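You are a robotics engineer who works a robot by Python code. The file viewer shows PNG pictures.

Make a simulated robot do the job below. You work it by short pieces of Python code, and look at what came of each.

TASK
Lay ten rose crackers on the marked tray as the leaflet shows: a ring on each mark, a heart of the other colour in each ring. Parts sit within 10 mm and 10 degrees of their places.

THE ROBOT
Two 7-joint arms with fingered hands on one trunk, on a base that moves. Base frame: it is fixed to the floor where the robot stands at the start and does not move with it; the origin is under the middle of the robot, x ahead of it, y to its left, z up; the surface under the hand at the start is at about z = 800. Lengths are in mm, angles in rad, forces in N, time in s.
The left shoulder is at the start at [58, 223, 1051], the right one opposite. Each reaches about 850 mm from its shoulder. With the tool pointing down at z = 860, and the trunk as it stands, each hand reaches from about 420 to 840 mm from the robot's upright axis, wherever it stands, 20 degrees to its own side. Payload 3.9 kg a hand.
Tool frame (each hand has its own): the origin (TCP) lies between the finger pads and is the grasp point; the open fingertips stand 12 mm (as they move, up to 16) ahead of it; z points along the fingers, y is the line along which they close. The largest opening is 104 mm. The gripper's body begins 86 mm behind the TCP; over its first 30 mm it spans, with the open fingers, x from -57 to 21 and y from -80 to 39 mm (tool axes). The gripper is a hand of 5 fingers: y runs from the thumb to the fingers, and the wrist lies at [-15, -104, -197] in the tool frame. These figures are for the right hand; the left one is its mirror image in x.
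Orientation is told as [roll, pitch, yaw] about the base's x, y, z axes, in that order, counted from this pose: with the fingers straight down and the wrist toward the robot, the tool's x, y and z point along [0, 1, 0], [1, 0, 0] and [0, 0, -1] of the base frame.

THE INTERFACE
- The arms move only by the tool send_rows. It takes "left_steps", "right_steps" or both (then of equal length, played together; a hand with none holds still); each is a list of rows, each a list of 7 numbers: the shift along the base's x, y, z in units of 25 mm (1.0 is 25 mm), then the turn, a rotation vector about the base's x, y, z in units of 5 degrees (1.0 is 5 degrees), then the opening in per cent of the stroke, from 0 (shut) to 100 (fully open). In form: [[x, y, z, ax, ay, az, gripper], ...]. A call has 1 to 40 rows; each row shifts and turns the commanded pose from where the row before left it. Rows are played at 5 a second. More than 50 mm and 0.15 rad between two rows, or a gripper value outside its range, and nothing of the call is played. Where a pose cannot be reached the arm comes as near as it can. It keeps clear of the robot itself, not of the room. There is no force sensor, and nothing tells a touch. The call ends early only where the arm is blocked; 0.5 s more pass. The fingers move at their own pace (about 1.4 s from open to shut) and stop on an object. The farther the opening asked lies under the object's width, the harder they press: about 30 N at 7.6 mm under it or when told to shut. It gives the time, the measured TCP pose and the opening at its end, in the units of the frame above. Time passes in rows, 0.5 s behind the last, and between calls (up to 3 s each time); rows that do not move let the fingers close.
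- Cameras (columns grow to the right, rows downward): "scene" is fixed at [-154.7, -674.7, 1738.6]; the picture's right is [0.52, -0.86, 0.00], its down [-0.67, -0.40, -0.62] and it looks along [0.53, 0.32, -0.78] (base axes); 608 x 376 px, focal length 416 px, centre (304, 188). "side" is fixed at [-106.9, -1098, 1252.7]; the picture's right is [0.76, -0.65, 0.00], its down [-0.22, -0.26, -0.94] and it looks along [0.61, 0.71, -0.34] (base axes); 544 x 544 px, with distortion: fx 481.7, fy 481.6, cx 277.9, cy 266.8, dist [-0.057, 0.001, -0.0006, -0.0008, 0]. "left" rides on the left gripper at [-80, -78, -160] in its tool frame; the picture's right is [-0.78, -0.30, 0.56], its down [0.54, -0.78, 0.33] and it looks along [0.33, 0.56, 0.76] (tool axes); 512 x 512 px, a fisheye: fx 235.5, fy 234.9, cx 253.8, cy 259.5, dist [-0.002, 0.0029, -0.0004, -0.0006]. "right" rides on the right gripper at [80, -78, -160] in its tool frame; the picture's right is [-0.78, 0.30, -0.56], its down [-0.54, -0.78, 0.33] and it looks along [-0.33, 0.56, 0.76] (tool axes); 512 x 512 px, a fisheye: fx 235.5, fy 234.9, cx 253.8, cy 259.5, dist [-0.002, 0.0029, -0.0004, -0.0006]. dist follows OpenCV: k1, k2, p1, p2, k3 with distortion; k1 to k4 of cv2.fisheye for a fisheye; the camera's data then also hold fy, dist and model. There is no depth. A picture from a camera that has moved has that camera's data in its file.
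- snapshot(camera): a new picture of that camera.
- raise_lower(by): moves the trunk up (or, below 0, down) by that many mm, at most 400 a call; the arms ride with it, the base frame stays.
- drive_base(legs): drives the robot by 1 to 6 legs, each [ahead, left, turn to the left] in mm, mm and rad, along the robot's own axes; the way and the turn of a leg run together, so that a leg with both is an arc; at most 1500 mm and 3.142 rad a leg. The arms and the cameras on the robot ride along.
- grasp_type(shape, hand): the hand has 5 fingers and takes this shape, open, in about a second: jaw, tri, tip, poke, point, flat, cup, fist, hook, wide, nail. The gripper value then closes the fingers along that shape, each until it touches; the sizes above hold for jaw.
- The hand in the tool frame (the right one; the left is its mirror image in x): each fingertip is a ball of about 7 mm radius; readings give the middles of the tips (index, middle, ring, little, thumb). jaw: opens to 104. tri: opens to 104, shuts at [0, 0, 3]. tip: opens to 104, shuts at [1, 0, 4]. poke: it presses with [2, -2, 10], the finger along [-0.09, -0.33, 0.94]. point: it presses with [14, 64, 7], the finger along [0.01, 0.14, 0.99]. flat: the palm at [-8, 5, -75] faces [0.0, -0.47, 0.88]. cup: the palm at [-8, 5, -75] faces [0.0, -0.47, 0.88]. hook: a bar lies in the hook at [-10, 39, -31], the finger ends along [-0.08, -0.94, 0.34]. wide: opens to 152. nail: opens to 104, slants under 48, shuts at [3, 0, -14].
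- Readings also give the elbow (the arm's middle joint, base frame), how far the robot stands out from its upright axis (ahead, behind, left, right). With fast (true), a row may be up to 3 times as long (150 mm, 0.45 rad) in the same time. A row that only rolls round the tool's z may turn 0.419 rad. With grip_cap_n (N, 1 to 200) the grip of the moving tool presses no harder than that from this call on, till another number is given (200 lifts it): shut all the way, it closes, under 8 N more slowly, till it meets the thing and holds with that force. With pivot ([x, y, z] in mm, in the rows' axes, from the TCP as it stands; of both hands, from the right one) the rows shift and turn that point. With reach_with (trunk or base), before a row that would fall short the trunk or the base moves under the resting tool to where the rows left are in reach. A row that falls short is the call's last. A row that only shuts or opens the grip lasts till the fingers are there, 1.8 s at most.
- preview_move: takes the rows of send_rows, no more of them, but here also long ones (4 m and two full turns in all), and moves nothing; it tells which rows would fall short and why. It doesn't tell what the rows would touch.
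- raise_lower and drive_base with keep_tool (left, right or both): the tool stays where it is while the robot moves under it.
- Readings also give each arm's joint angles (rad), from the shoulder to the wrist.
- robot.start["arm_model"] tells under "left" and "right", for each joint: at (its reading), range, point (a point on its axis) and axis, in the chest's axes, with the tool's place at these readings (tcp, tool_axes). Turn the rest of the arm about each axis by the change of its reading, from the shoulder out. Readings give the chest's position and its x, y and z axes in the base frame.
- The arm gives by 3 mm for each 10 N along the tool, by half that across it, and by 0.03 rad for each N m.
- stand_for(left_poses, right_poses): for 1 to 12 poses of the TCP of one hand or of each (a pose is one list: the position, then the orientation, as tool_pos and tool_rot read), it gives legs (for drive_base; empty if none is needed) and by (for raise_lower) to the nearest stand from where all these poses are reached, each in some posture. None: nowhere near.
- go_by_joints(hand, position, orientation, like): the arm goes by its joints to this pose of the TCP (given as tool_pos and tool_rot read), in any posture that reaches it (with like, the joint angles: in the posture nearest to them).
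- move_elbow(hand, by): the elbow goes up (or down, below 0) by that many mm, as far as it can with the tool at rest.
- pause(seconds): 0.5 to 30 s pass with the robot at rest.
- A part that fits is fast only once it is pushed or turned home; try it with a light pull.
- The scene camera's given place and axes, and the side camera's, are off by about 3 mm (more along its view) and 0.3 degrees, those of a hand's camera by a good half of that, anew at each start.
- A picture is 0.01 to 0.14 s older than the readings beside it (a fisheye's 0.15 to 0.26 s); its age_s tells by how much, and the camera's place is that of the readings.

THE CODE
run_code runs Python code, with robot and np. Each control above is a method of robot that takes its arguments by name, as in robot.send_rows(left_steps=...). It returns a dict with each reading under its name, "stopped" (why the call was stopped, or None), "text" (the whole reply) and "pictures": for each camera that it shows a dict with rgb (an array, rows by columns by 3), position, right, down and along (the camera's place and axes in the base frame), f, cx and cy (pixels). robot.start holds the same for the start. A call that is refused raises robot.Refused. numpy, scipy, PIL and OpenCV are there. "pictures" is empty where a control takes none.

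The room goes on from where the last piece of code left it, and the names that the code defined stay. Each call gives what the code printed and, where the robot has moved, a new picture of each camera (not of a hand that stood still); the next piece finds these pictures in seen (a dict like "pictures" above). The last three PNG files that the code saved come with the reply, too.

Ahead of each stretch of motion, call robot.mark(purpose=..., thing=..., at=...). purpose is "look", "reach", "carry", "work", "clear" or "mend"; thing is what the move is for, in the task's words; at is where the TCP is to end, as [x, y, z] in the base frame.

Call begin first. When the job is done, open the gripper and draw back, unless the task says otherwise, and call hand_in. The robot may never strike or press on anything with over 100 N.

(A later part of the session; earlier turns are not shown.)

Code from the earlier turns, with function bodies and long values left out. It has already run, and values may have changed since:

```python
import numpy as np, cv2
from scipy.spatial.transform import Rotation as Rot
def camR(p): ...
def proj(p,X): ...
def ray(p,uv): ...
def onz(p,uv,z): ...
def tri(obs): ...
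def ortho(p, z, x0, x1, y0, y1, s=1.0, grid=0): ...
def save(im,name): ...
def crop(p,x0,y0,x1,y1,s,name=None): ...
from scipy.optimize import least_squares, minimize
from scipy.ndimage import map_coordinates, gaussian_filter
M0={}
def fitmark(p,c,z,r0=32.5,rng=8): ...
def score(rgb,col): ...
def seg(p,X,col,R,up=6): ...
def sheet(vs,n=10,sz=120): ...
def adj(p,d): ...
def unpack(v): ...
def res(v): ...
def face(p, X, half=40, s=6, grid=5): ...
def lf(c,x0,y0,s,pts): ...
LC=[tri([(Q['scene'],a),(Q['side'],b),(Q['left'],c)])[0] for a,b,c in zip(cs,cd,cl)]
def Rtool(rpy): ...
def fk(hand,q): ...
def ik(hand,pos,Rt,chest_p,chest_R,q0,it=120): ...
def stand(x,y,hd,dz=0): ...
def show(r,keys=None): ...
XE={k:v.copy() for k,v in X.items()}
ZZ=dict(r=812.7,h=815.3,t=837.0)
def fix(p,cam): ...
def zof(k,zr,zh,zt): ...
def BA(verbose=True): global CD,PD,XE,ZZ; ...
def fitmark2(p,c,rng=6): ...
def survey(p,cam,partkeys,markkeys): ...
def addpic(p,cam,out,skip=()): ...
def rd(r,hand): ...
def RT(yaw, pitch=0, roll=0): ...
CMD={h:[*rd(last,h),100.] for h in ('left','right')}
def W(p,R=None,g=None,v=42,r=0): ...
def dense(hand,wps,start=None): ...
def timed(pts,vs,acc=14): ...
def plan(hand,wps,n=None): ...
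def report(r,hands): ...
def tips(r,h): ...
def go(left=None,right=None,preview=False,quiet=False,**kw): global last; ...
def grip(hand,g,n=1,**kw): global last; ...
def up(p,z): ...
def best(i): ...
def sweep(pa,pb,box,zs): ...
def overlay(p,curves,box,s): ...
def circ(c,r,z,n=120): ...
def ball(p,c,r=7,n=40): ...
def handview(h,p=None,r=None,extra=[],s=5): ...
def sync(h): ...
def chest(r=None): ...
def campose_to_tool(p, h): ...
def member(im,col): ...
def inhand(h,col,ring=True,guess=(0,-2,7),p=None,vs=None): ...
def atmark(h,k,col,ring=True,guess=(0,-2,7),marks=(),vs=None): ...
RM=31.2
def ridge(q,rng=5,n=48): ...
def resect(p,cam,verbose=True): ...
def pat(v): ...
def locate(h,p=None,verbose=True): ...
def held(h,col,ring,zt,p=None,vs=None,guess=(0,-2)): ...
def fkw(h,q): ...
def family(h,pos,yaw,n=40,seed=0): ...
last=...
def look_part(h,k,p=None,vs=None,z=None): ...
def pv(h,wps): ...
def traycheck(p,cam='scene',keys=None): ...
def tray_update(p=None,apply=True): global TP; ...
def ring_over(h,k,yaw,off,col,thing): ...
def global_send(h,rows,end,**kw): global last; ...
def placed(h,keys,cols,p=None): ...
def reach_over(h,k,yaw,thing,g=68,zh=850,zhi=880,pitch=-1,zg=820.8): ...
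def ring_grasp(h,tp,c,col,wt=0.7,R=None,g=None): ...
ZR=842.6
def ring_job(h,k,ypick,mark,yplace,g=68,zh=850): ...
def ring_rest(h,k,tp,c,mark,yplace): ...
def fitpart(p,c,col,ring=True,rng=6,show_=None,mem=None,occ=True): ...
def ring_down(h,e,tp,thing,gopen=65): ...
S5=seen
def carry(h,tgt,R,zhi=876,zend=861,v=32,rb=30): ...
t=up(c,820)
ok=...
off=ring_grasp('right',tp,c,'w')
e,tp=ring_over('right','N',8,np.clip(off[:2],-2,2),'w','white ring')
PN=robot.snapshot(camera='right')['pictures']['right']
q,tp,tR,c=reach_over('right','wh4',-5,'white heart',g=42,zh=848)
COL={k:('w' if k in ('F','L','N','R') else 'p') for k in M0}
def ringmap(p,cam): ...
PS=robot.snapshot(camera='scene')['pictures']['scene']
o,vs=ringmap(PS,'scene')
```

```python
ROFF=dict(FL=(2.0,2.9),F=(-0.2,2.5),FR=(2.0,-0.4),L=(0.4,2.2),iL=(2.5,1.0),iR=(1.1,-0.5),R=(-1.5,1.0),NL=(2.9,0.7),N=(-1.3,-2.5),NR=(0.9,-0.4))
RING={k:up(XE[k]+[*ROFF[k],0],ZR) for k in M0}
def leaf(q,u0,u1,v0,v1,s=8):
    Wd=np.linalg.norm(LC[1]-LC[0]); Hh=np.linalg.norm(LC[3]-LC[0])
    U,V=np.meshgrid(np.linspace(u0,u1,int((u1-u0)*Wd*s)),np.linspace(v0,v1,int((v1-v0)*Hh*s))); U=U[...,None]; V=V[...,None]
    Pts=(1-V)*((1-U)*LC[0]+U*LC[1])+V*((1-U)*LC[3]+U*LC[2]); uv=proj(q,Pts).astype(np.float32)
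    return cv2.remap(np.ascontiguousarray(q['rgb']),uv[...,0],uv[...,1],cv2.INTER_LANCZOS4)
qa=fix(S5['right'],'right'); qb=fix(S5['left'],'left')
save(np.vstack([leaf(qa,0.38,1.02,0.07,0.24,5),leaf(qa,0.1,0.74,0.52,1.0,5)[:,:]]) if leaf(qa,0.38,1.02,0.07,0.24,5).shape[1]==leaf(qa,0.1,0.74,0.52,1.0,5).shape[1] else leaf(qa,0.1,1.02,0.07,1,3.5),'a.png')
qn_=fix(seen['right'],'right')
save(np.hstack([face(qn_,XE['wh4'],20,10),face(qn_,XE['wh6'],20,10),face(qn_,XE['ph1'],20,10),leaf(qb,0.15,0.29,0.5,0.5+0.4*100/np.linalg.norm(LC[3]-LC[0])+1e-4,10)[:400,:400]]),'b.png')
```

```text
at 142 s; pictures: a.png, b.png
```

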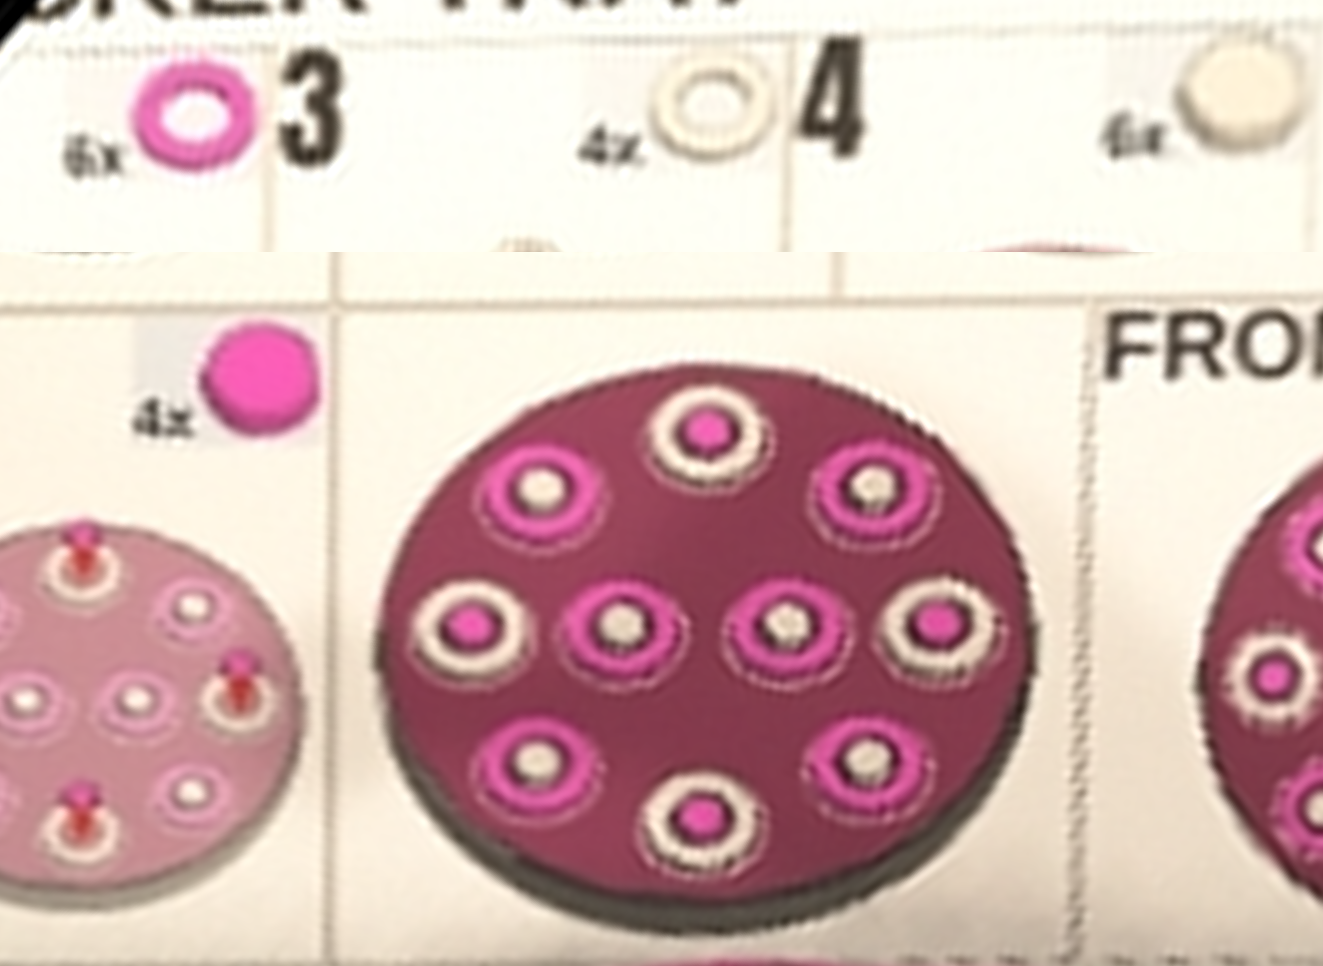

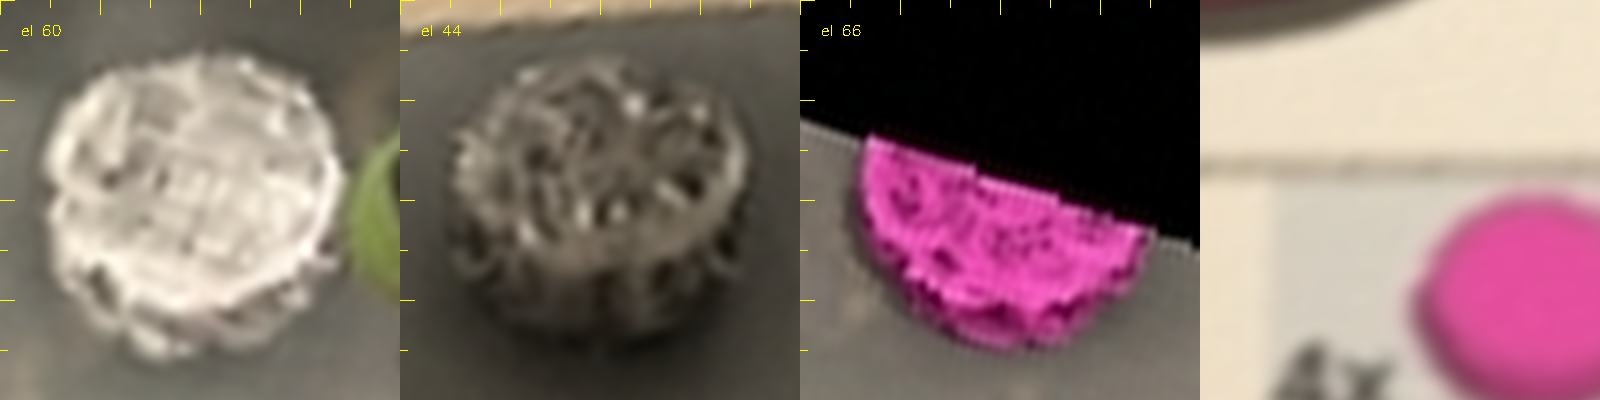

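```python
ZGH=820.0
def heart_grasp(h,tp,c,col,cap=5):
    rp=np.array(last[h+'_tool_pos']); cur=0.8*tp+0.2*rp
    zc=0.45*tp[2]+0.35*rp[2]+0.2*CMD[h][0][2]
    t=CMD[h][0]+np.array([*(c-cur)[:2],ZGH-zc])
    go(**{h:[W(t+[0,0,14],v=20,r=5),W(t,v=7)]})
    r=grip(h,10,grip_cap_n=cap); print(r[h+'_fingertips'])
    p=robot.snapshot(camera=h)['pictures'][h]; tp,tR=campose_to_tool(p,h); vs=[]
    c,dr=fitpart(fix(p,h),tp+tR.apply([0,0,5]),col,False,show_=vs,rng=3); off=tR.inv().apply(c-tp); print('  in hand',off.round(1),'dr %.1f'%dr)
    save(np.hstack([handview(h,p,s=3)[:510],np.pad(vs[0][:510],((0,0),(0,0),(0,0)))]),'c.png'); return off
off=heart_grasp('right',tp,c,'w')
crop(robot.snapshot(camera='side')['pictures']['side'],330,300,410,360,10,'b.png')
```

```text
right t 142.8 pos [ 544.8 -603.2  821.5] err [-0.1  0.5  3.3] roterr [-0.25 -0.24 -0.16] w 43.4 elbow [152.8, -705.5, 949.4] q [ 1.19  0.92 -0.87  1.6   0.94 -1.22  0.49]
right t 144.2 pos [ 544.4 -605.   821. ] err [-0.5 -1.3  2.8] roterr [0.07 0.14 0.02] w 21.0 elbow [155.8, -700.2, 951.8] q [ 1.19  0.92 -0.87  1.6   0.94 -1.22  0.49]
[[8.5, 15.2, 3.0], [-8.0, 15.4, 3.0], [-25.4, -7.2, -60.2], [-36.6, -7.6, -66.1], [0.4, -22.7, 3.2]]
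  in hand [-0.1 -0.8  5. ] dr 0.6
at 144 s; pictures: scene, right, side, c.png, b.png
```

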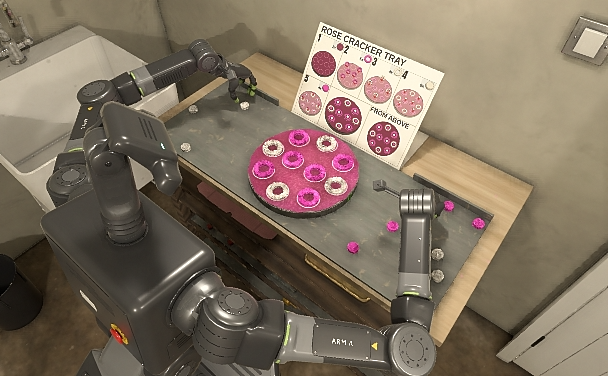

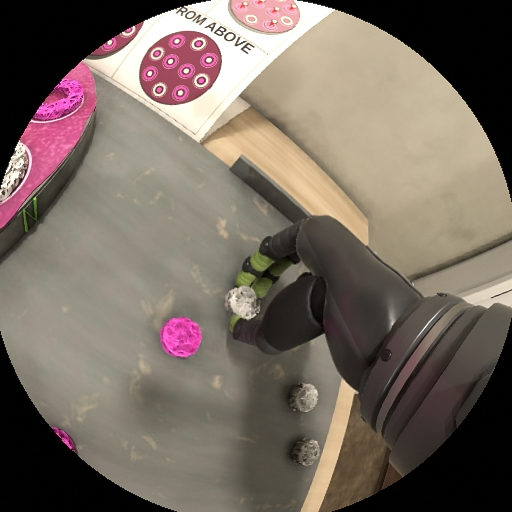

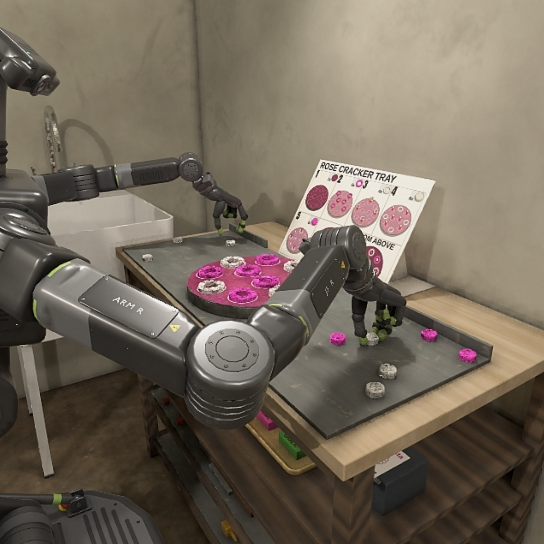

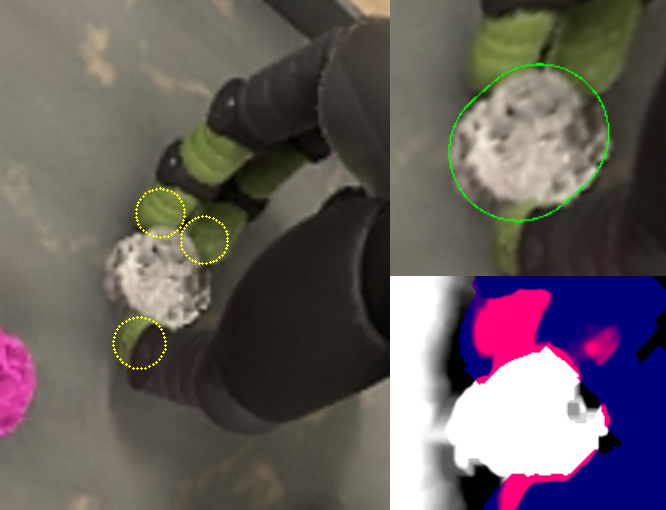

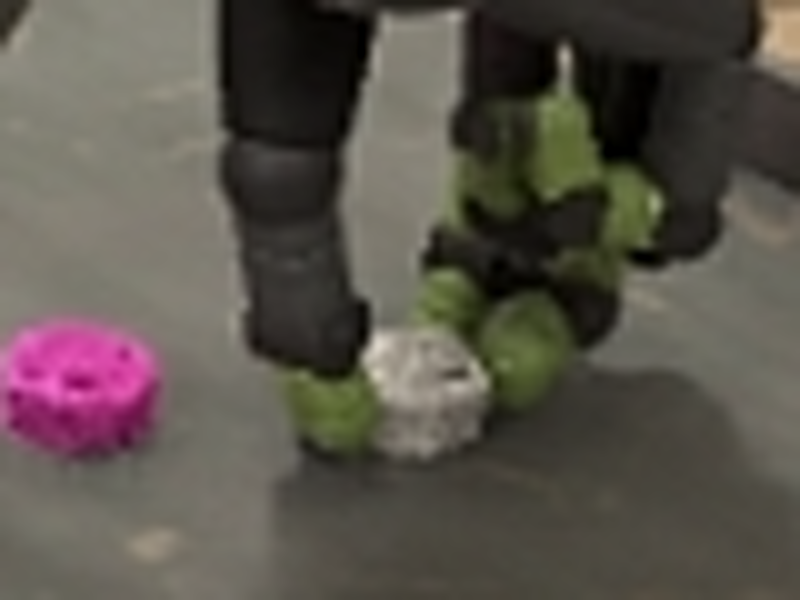

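```python
p=CMD['right'][0]
robot.mark(purpose='carry',thing='white heart',at=up(RING['FR'],858).round(1).tolist())
r=go(right=[W(p+[0,0,4],v=2),W(p+[0,0,16],v=7),W(p+[0,0,32],v=14)])
print(r['right_fingertips'])
def heart_inhand(h,col,name='c.png',zt=5.5):
    p=robot.snapshot(camera=h)['pictures'][h]; tp,tR=campose_to_tool(p,h); vs=[]
    c,dr=fitpart(fix(p,h),tp+tR.apply([0,-1,zt]),col,False,show_=vs,rng=3); off=tR.inv().apply(c-tp); print('  in hand',off.round(1),'dr %.1f'%dr)
    save(np.hstack([handview(h,p,s=3)[:510],vs[0][:510]]),name); return off,p
off,pp=heart_inhand('right','w')
ps=robot.snapshot(camera='side')['pictures']['side']; q=fix(ps,'side'); T=tips(last,'right'); tp_,tR_=rd(last,'right')
uv=proj(q,tp_).astype(int); box=(uv[0]-35,uv[1]-30,uv[0]+35,uv[1]+25)
save(overlay(q,[(ball(q,T[i],n=20),(255,255,0)) for i in (0,1,4)],box,12),'b.png')
```

```text
right t 145.8 pos [ 544.4 -603.4  850.6] err [-0.5  0.3  0.4] roterr [0.06 0.02 0.02] w 20.6 elbow [159.7, -704.3, 967.0] q [ 1.26  0.92 -0.88  1.61  0.98 -1.28  0.49]
[[8.5, 15.0, 4.4], [-8.6, 16.0, 2.7], [-24.9, -5.2, -64.3], [-36.0, -6.0, -69.0], [-1.2, -22.2, 2.9]]
  in hand [-0.  -1.8  5.5] dr 0.4
at 146 s; pictures: scene, right, side, c.png, b.png
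```

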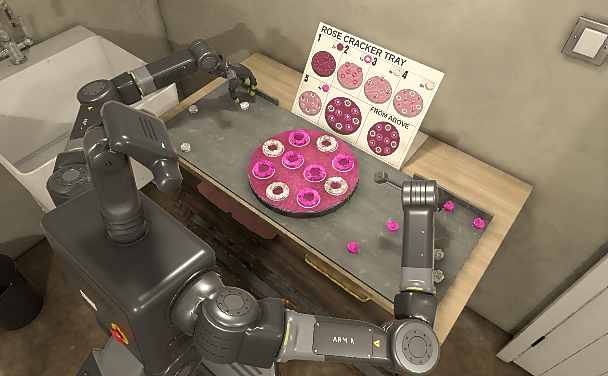

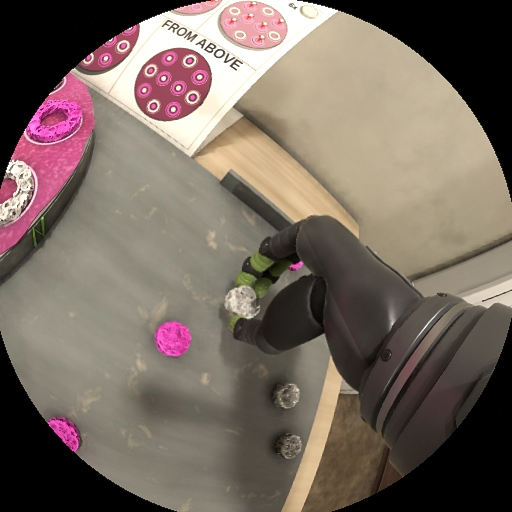

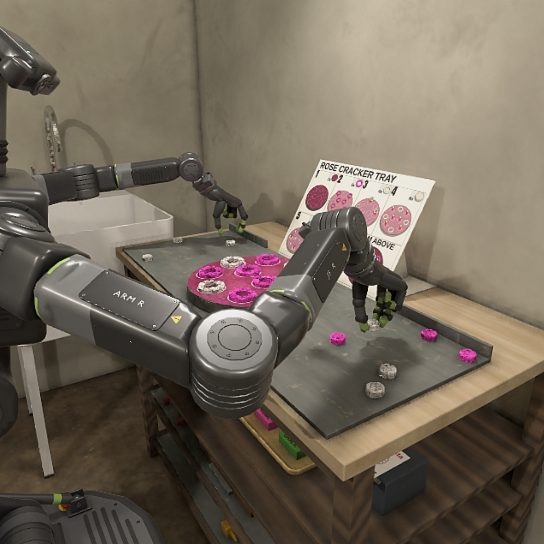

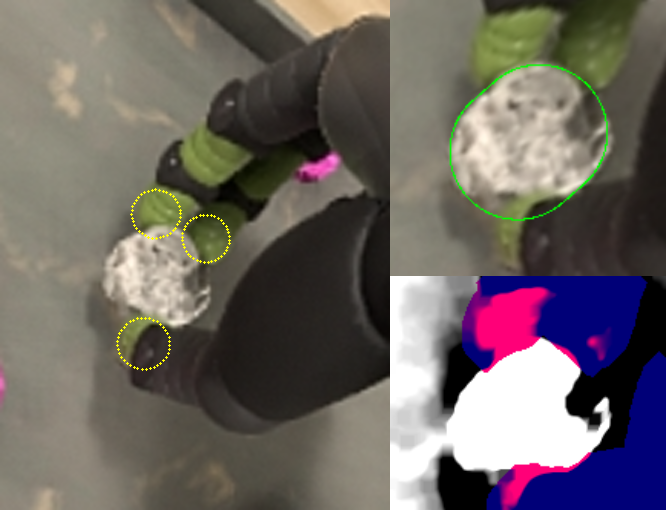

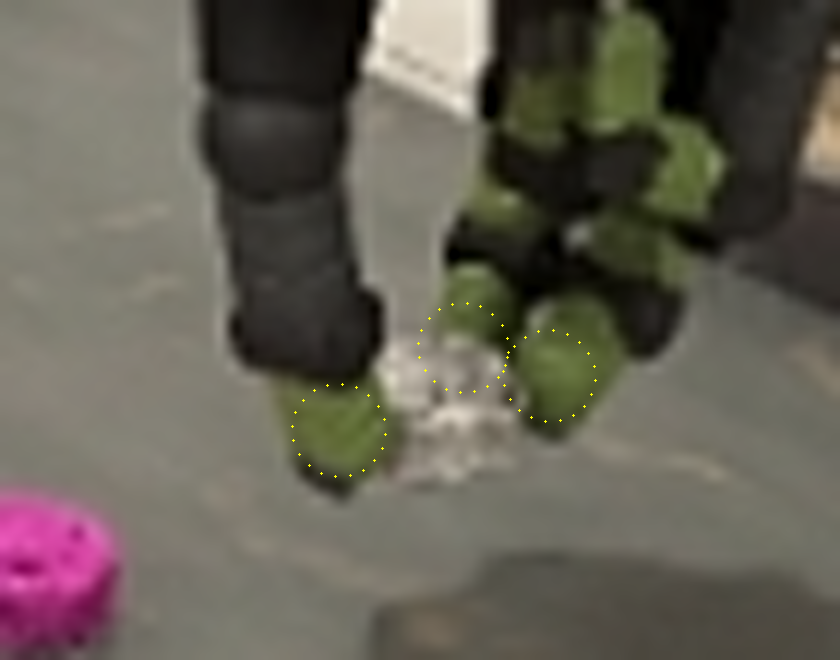

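```python
FILLED=set()
def resect2(p,cam,skip=(),verbose=True):
    q0=fix(p,cam); sg=np.array([1.2,1.2,1.2,.004,.004,.004]); x=np.zeros(6); q=q0
    ro=[]
    for k in M0:
        if k in skip: continue
        uv=proj(q0,circ(RING[k],33,ZR,24))
        if np.linalg.norm(uv-[254,259],axis=1).max()>246: continue
        a=RING[k]-q0['position']
        if -a[2]/np.linalg.norm(a)<0.6: continue
        pix=map_coordinates(q0['rgb'][...,0].astype(float),proj(q0,circ(RING[k],34,ZZ['t'],36)).T[::-1],order=1); pg=map_coordinates(q0['rgb'][...,1].astype(float),proj(q0,circ(RING[k],34,ZZ['t'],36)).T[::-1],order=1)
        if np.mean((pix<1.25*pg)&(pix<110))>0.08: continue
        c,dr=fitpart(q0,RING[k],COL[k],rng=3); ro.append((k,proj(q0,c),0.6 if COL[k]=='p' else 1.0))
    for rng in (5,3):
        pts=ridge(q,rng); C=np.array([XE[k] for k,_ in pts]).reshape(-1,3); UV=np.array([u for _,u in pts]).reshape(-1,2)
        def f(x):
            qq=adj(q0,x*sg); o=[x]
            if len(pts): o.append((np.linalg.norm(onz(qq,UV,ZZ['t'])-C,axis=1)-RM)/0.6)
            for k,uv,s_ in ro: o.append((onz(qq,uv,ZR)-RING[k])[:2]/s_)
            return np.concatenate(o)
        so=least_squares(f,x,loss='cauchy',f_scale=2); x=so.x; q=adj(q0,x*sg)
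    if verbose: print('  resect marks %d rings'%len(pts),{k:(onz(q,uv,ZR)-RING[k])[:2].round(1).tolist() for k,uv,_ in ro},'dpos',(q['position']-q0['position']).round(1),'drot',np.degrees(x[3:]*sg[3:]).round(2))
    return q
def locate2(h,p=None,skip=()):
    p=p or robot.snapshot(camera=h)['pictures'][h]
    q=resect2(p,h,skip); q0=fix(p,h); tp,tR=campose_to_tool(p,h); dR=camR(q).T@camR(q0)
    return q,q['position']+dR@(tp-q0['position']),Rot.from_matrix(dR)*tR,p
def heart_check(h,k,col,off0,name='a.png',zt=5.5):
    q,tp,tR,p=locate2(h,skip=[k]); vs=[]
    c,dr=fitpart(q,tp+tR.apply([off0[0],off0[1],zt]),col,False,show_=vs,rng=3); off=tR.inv().apply(c-tp)
    cu=tp+tR.apply([*(0.5*(off[:2]+np.array(off0[:2]))),zt]); e=(RING[k]-cu)[:2]
    print('  tcp',tp.round(1),'cmd',CMD[h][0].round(1),'in hand',off.round(1),'dr %.1f'%dr,'to go',e.round(1))
    cv=[(circ(RING[k],30,ZR,90),(0,255,255)),(circ(RING[k],15.3,ZR+2,50),(0,255,255)),(circ(cu,14.4,cu[2]+5,50),(0,255,0))]
    box=(195,255,295,355) if h=='right' else (215,255,315,355)
    save(np.hstack([overlay(q,cv,box,5.52)[:552],vs[0]]),name); return e,tp
def heart_over(h,k,yaw,off,col,zend=868,pitch=-1,lifted=False):
    R=RT(yaw,pitch); t=RING[k]-R.apply([off[0],off[1],0]); p=CMD[h][0]; zhi=882
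    w=([] if lifted else [W(p+[0,0,3.5],v=2.5),W(p+[0,0,16],v=8)])+[W(up(p,zhi),v=18,r=28),W(up(t,zhi),R,v=32,r=12),W(up(t,zend),v=10)]
    if not pv(h,w+[W(up(t,858))]): raise RuntimeError('not in reach')
    robot.mark(purpose='carry',thing={'p':'pink heart','w':'white heart'}[col],at=up(t,859).round(1).tolist())
    r=go(**{h:w}); print(r[h+'_fingertips'])
    return heart_check(h,k,col,off)
e,tp=heart_over('right','FR',3,off,'w',lifted=True)
```

```text
preview: every row is in reach
right t 149.3 pos [ 613.4 -351.5  869. ] err [-1.7  1.5  1. ] roterr [-0.17 -0.1   0.38] w 18.6 elbow [291.8, -565.6, 970.1] q [ 1.44  0.35 -1.05  1.42  0.77 -1.41  0.7 ]
[[8.5, 16.1, 3.2], [-8.6, 16.0, 2.7], [-24.9, -5.2, -64.3], [-36.0, -6.0, -69.0], [0.4, -22.4, 3.4]]
  resect marks 128 rings {'FL': [-0.2, 0.1], 'F': [0.0, 0.2], 'iL': [-0.1, 0.1], 'iR': [-0.3, 0.1], 'R': [-1.1, -0.9]} dpos [ 2.  -0.2 -0.9] drot [-0.05  0.02 -0.01]
  tcp [ 614.9 -352.7  867.4] cmd [ 615.1 -353.   868. ] in hand [-0.1 -0.4  5.5] dr -0.4 to go [-0.6 -0.3]
at 149 s; pictures: scene, right, side, a.png
```

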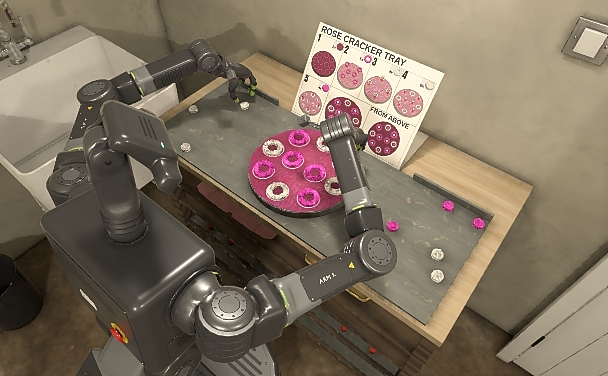

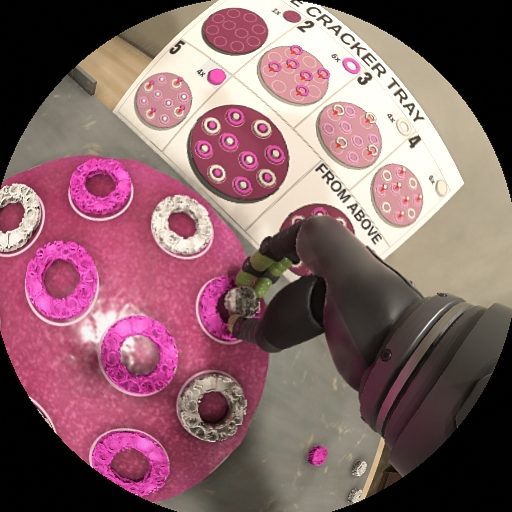

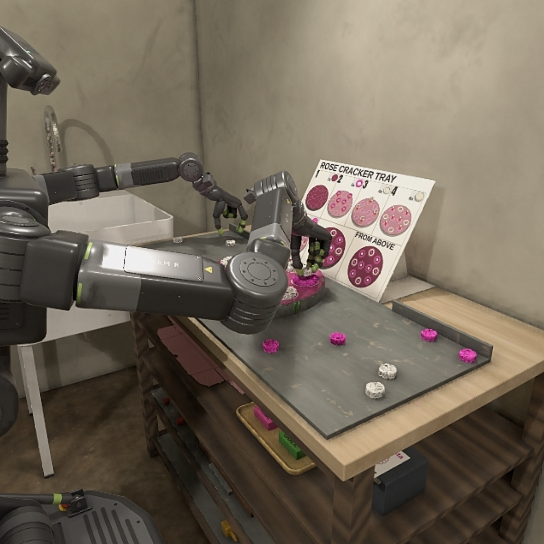

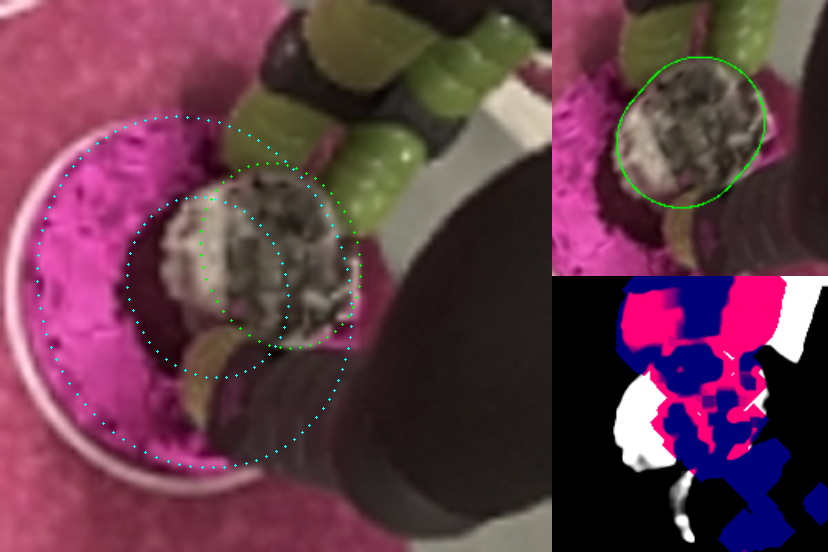

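```python
ZH=859.0
def heart_down(h,k,col,off,e,tp):
    z=(tp[2]*0.65+0.35*last[h+'_tool_pos'][2]); t=CMD[h][0]+[*e,ZH-z]
    go(**{h:[W(t+[0,0,4],v=6,r=2),W(t,v=4)]})
    return heart_check(h,k,col,off)
e2,tp=heart_down('right','FR','w',off,e+[-0.5,0],tp)
crop(robot.snapshot(camera='side')['pictures']['side'],280,245,340,300,12,'b.png')
```

```text
right t 150.4 pos [ 612.2 -353.3  859.5] err [-1.7  0.1  0.4] roterr [-0.17 -0.1   0.38] w 20.6 elbow [286.8, -568.2, 963.8] q [ 1.42  0.35 -1.06  1.43  0.76 -1.4   0.7 ]
  resect marks 117 rings {'FL': [-0.1, 0.0], 'F': [-0.1, 0.3], 'iL': [-0.1, 0.2], 'iR': [-0.3, 0.1], 'R': [-0.9, -0.6]} dpos [0.3 0.4 0. ] drot [-0.02  0.08 -0.1 ]
  tcp [ 613.5 -353.2  859.3] cmd [ 613.9 -353.4  859.1] in hand [-0.1  0.1  5.5] dr -0.5 to go [0.5 0.1]
at 150 s; pictures: scene, right, side, a.png, b.png
```

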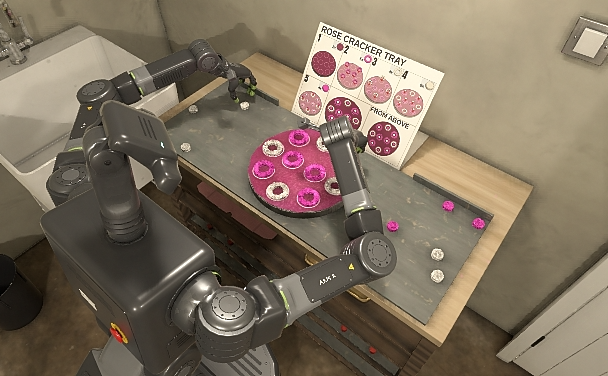

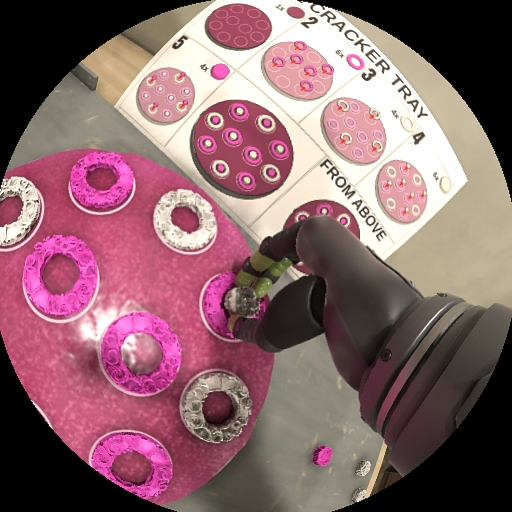

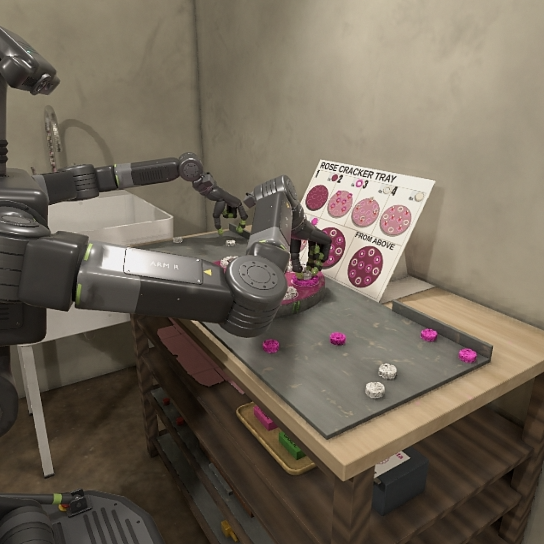

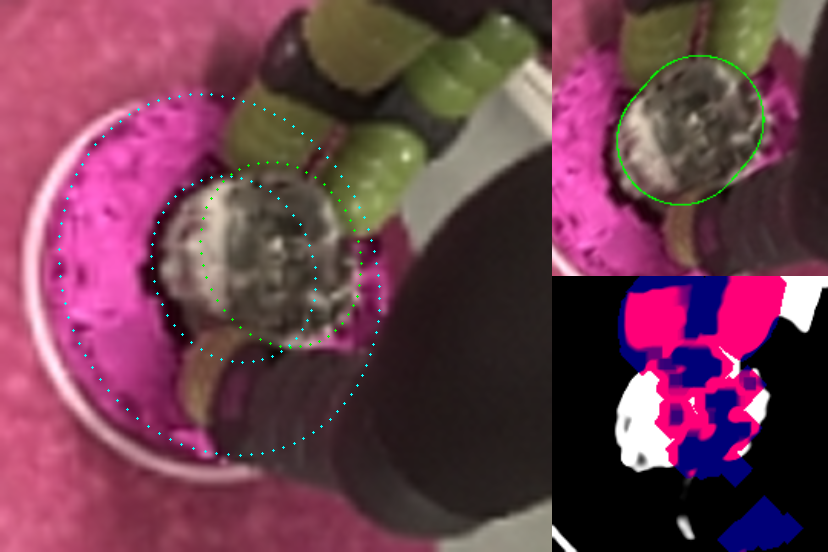

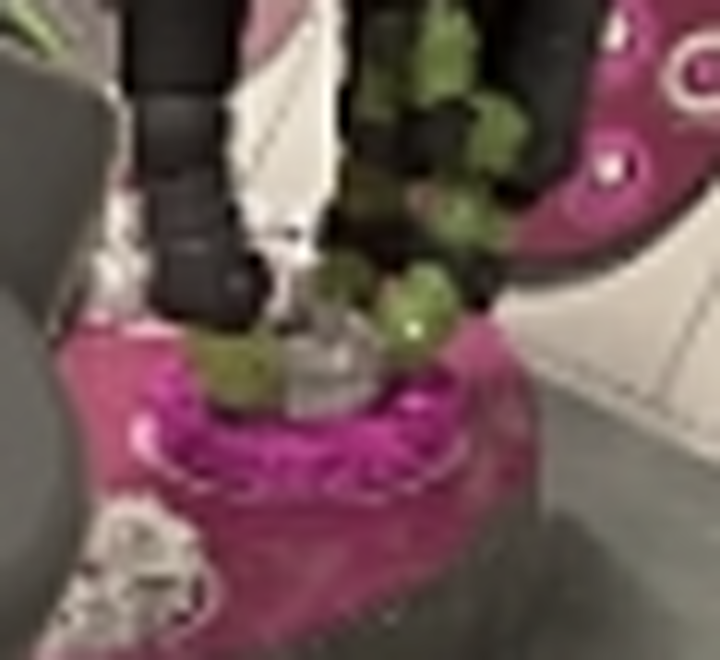

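```python
robot.mark(purpose='clear',thing='white heart',at=up(CMD['right'][0],884).round(1).tolist())
r=grip('right',33); print(r['right_fingertips'])
ZHT=ZR+2.6
def heart_seat(h,k,col,name='a.png',p=None):
    q,tp,tR,p=locate2(h,p,skip=[k]); vs=[]
    c,dr=fitpart(q,up(RING[k],ZHT),col,False,show_=vs,rng=3); print('  heart vs ring',(c-RING[k])[:2].round(1),'dr %.1f'%dr)
    cv=[(circ(RING[k],30,ZR,90),(0,255,255)),(circ(RING[k],14.4,ZHT+5,50),(0,255,0))]
    uv=proj(q,RING[k]).astype(int); box=(uv[0]-46,uv[1]-46,uv[0]+46,uv[1]+46)
    save(np.hstack([overlay(q,cv,box,6)[:552],vs[0]]),name)
heart_seat('right','FR','w')
crop(robot.snapshot(camera='side')['pictures']['side'],280,245,340,300,12,'b.png')
```

```text
right t 152.0 pos [ 612.2 -353.2  859.1] err [-1.7  0.2  0. ] roterr [-0.17 -0.1   0.38] w 35.5 elbow [286.8, -568.2, 963.8] q [ 1.42  0.35 -1.06  1.43  0.76 -1.4   0.7 ]
[[7.6, 23.8, 4.2], [-7.5, 23.9, 4.5], [-24.5, -6.4, -56.3], [-37.2, -8.3, -61.6], [-0.1, -26.6, 3.3]]
  resect marks 119 rings {'FL': [-0.1, 0.1], 'F': [0.1, 0.2], 'iL': [-0.1, 0.2], 'iR': [-0.3, 0.1], 'R': [-1.1, -0.7]} dpos [ 0.4  0.5 -0.7] drot [-0.    0.09 -0.08]
  heart vs ring [ 1.3 -0.5] dr -1.5
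at 152 s; pictures: scene, right, side, a.png, b.png
```

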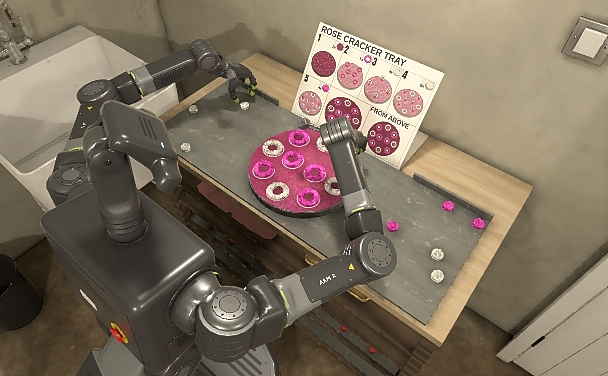

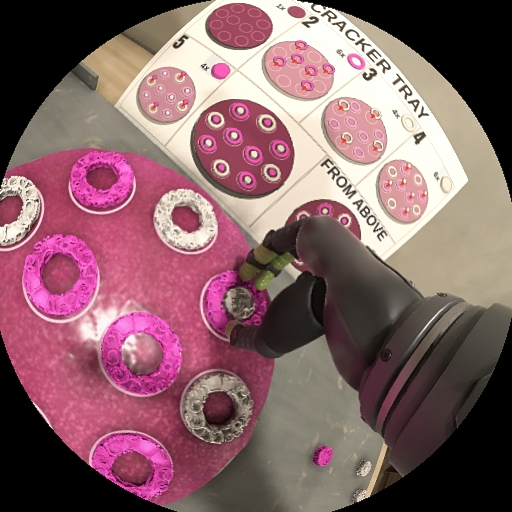

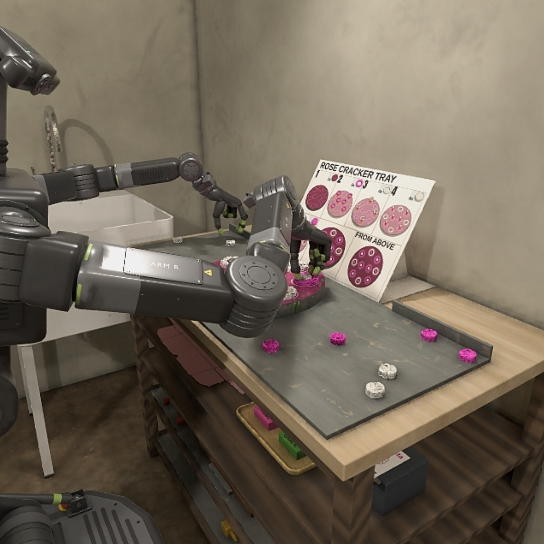

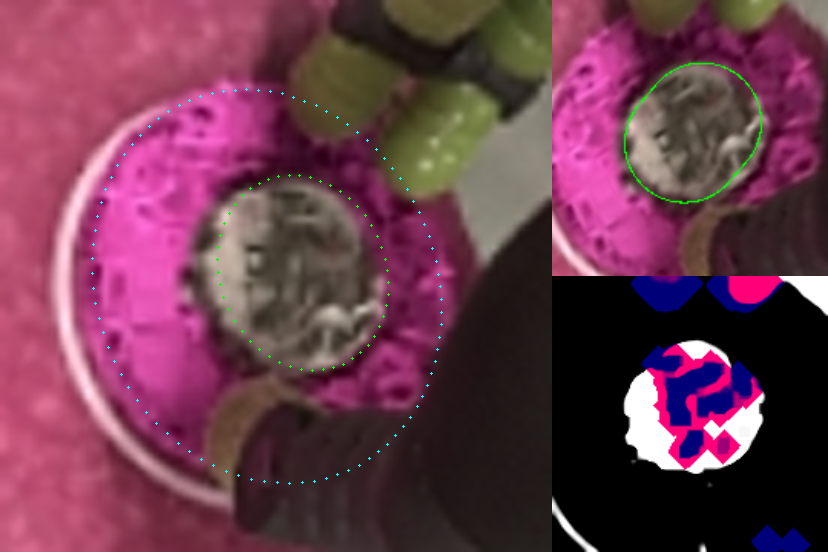

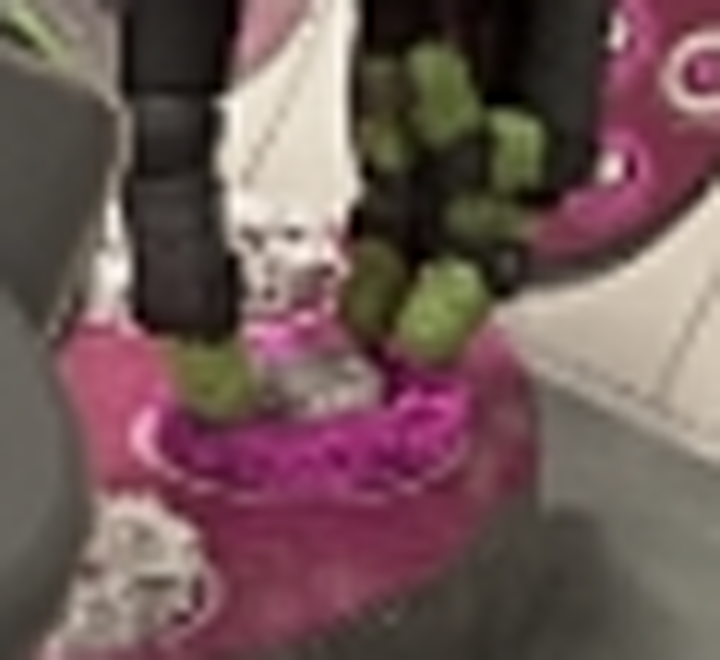

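```python
def rise(h,z=884,g=None):
    p=CMD[h][0]; go(**{h:[W(p+[0,0,10],v=12,r=3),W(up(p,z),g=g,v=20)]})
rise('right',g=42); FILLED.add('FR')
def heart_pick(h,k,yaw,g=42,zh=848,pitch=-1):
    col=k[0]; thing={'p':'pink heart','w':'white heart'}[col]
    q,tp,tR,c=reach_over(h,k,yaw,thing,g=g,zh=zh,zhi=884,pitch=pitch)
    assert np.linalg.norm((c-XE[k])[:2])<5 and np.linalg.norm((c-tp)[:2])<6
    off=heart_grasp(h,tp,c,col)
    assert 16<last[h+'_gripper_width']<27
    return tipoff(h,off)
def tipoff(h,off):
    T=np.array(last[h+'_fingertips']); yf=T[:2,1].mean()-16.9; yt=T[4,1]+21.0
    o=np.array([0.5*T[:2,0].mean()+0.3*np.clip(off[0],-2,2),0.7*(0.6*yf+0.4*yt)+0.3*np.clip(off[1],-5,4)]); print('  offset used',o.round(1)); return o
ZGH=820.7
off=heart_pick('right','wh5',-12)
e,tp=heart_over('right','iR',0,off,'w')
```

```text
right t 153.1 pos [ 612.5 -351.4  884.4] err [-1.4  2.   0.4] roterr [-0.17 -0.1   0.38] w 42.2 elbow [291.5, -566.2, 976.0] q [ 1.46  0.34 -1.04  1.42  0.79 -1.44  0.69]
  preview: every row is in reach
right t 156.8 pos [ 475.1 -693.1  848.4] err [-1.4  0.9  0.4] roterr [ 0.05 -0.04  0.31] w 42.3 elbow [72.9, -743.9, 984.6] q [ 1.1   1.2  -0.78  1.71  1.08 -1.18  0.49]
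few mark points 0
  tcp [ 476.2 -692.9  846.7] cmd [ 476.5 -694.   848. ] wh5 [ 476.7 -692.1  816.2] vs map [0.3 1.8 0. ] dr -0.0
right t 157.9 pos [ 475.4 -692.1  821.4] err [-1.8  1.   0.3] roterr [ 0.05 -0.04  0.31] w 42.3 elbow [69.3, -742.3, 978.7] q [ 1.05  1.2  -0.8   1.7   1.05 -1.12  0.51]
right t 159.1 pos [ 475.3 -692.1  821.5] err [-1.9  1.   0.4] roterr [0.07 0.07 0.31] w 20.5 elbow [69.3, -742.3, 978.7] q [ 1.05  1.2  -0.8   1.71  1.05 -1.13  0.51]
[[7.4, 15.3, 4.2], [-9.0, 18.1, 4.1], [-25.4, -6.2, -59.8], [-36.6, -7.2, -66.1], [1.6, -18.8, 3.0]]
  in hand [-4.3  0.8  5. ] dr 1.5
  offset used [-1.   0.8]
  preview: every row is in reach
right t 164.4 pos [ 536.3 -301.5  867.7] err [ 0.7 -0.8 -0.3] roterr [-0.06  0.03  0.11] w 18.1 elbow [283.7, -562.9, 954.6] q [ 1.39  0.34 -1.08  1.74  0.69 -1.63  0.98]
[[8.9, 15.5, 4.0], [-7.8, 18.1, 3.5], [-24.8, -5.9, -62.4], [-37.1, -7.0, -67.5], [0.8, -19.4, 4.5]]
  resect marks 117 rings {'FL': [-0.2, -0.2], 'F': [0.1, 0.0], 'L': [-0.1, 0.4], 'iL': [0.1, -0.2], 'NL': [0.1, -0.1], 'N': [-0.1, 0.1], 'NR': [-0.4, 0.3]} dpos [ 1.7  0.5 -0.4] drot [0.01 0.05 0.  ]
  tcp [ 537.5 -301.2  867.9] cmd [ 535.6 -300.7  868. ] in hand [-3.   3.   5.5] dr -1.5 to go [-3.   1.5]
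at 164 s; pictures: scene, right, side, c.png, a.png
```

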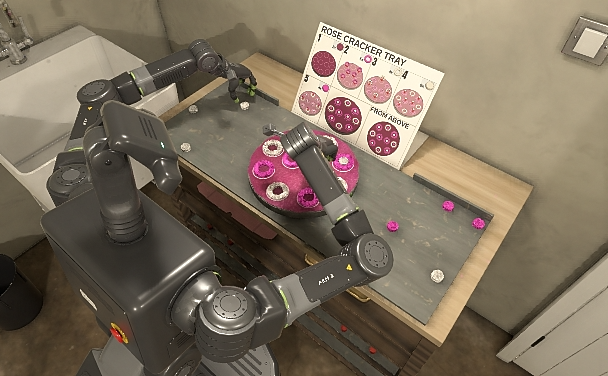

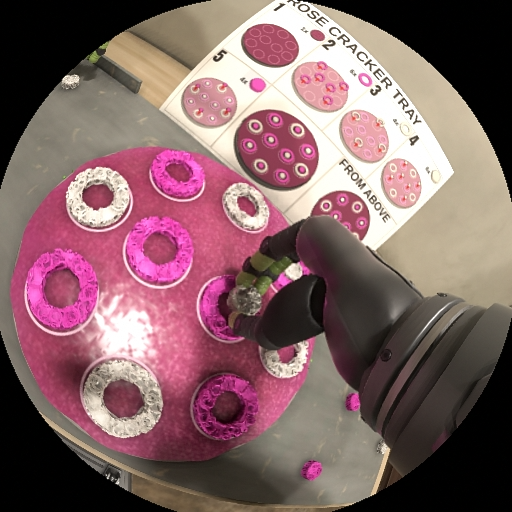

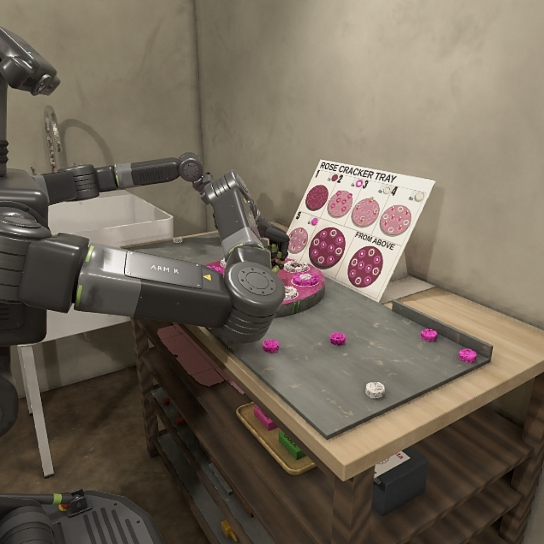

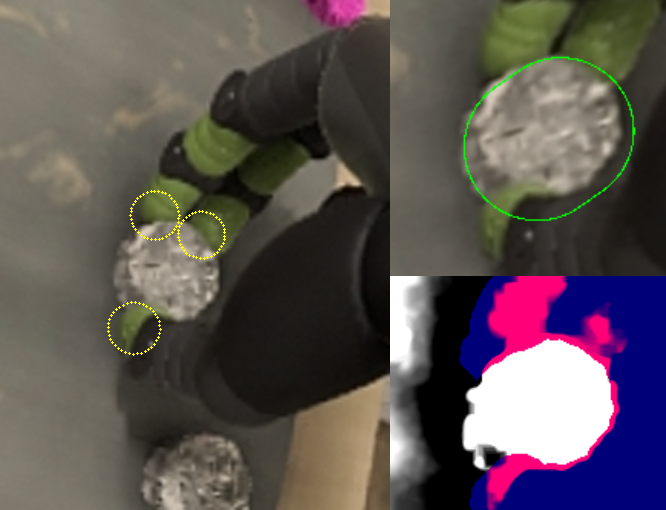

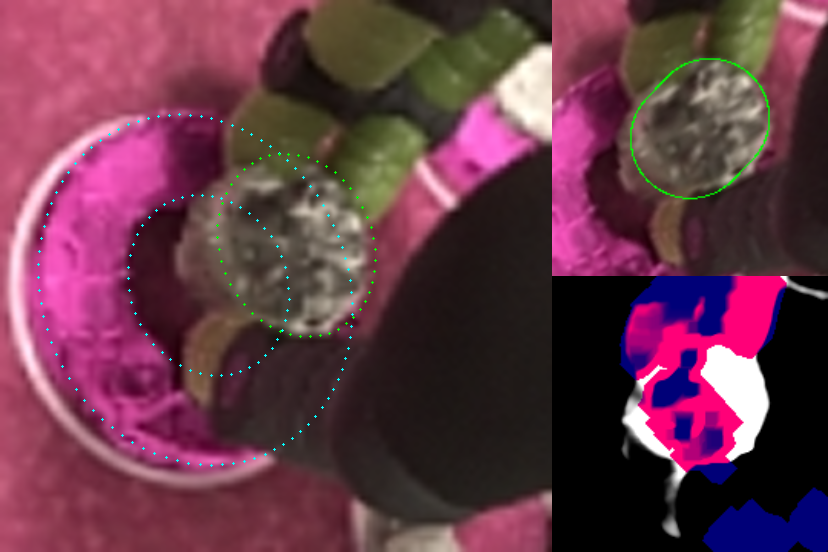

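```python
def heart_check(h,k,col,off0,name='a.png',zt=5.5):
    q,tp,tR,p=locate2(h,skip=[k]); vs=[]; off0=np.array(off0[:2])
    c,dr=fitpart(q,tp+tR.apply([off0[0],off0[1],zt]),col,False,show_=vs,rng=3); off=tR.inv().apply(c-tp)
    o=off0+(0.25 if col=='w' else 0.6)*np.clip(off[:2]-off0,-2.5,2.5)
    cu=tp+tR.apply([*o,zt]); e=(RING[k]-cu)[:2]
    print('  tcp',tp.round(1),'cmd',CMD[h][0].round(1),'in hand',off.round(1),'dr %.1f'%dr,'to go',e.round(1))
    cv=[(circ(RING[k],30,ZR,90),(0,255,255)),(circ(RING[k],15.3,ZR+2,50),(0,255,255)),(circ(cu,14.4,cu[2]+5,50),(0,255,0))]
    box=(195,255,295,355) if h=='right' else (215,255,315,355)
    save(np.hstack([overlay(q,cv,box,5.52)[:552],vs[0]]),name); return e,tp
def heart_finish(h,k,col,off,e,tp):
    thing={'p':'pink heart','w':'white heart'}[col]
    assert np.linalg.norm(e)<6 and 15<last[h+'_gripper_width']<27
    e2,tp=heart_down(h,k,col,off,e-CMD[h][1].apply([0,0.4,0])[:2],tp)
    assert np.linalg.norm(e2)<2.3,'not centred'
    heart_release(h,k,col)
def heart_release(h,k,col):
    thing={'p':'pink heart','w':'white heart'}[col]
    robot.mark(purpose='clear',thing=thing,at=up(CMD[h][0],884).round(1).tolist())
    p=CMD[h][0]; CMD[h][2]=33.
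    rows,end,_=plan(h,[W(p+[0,0,8],g=33,v=10,r=3),W(up(p,884),g=42,v=20)])
    global_send(h,[[0,0,0,0,0,0,33.]]+rows,end); FILLED.add(k)
    heart_seat(h,k,col,'b.png')
heart_finish('right','iR','w',off,np.array([-2.3,0.9]),tp)
```

```text
right t 165.2 pos [ 532.3 -300.5  858.8] err [-0.6 -0.7 -0.4] roterr [-0.06  0.03  0.06] w 18.1 elbow [280.7, -561.1, 945.8] q [ 1.37  0.34 -1.09  1.75  0.68 -1.63  0.99]
  resect marks 120 rings {'FL': [-0.1, -0.3], 'F': [0.6, 0.1], 'L': [-0.1, 0.3], 'iL': [0.1, -0.1], 'NL': [0.1, 0.0], 'N': [-0.0, 0.3], 'NR': [-0.2, 0.3]} dpos [0.  0.2 1.5] drot [ 0.05  0.09 -0.03]
  tcp [ 533.9 -300.4  861.5] cmd [ 532.9 -299.8  859.2] in hand [-3.   3.3  5.5] dr -1.5 to go [1.  0.2]
right t 167.2 pos [ 531.5 -300.   883. ] err [-1.4 -0.2 -1. ] roterr [-0.06  0.03  0.06] w 43.2 elbow [290.8, -559.3, 961.5] q [ 1.43  0.33 -1.08  1.75  0.73 -1.66  0.99]
  resect marks 118 rings {'FL': [-0.1, -0.2], 'F': [-0.1, 0.4], 'L': [-0.0, 0.3], 'iL': [0.2, -0.2], 'NL': [0.1, -0.1], 'N': [0.1, 0.3], 'NR': [-0.3, 0.3]} dpos [ 0.9  0.7 -3.2] drot [0.03 0.04 0.08]
  heart vs ring [ 0.3 -2.8] dr -1.5
at 167 s; pictures: scene, right, side, a.png, b.png
```

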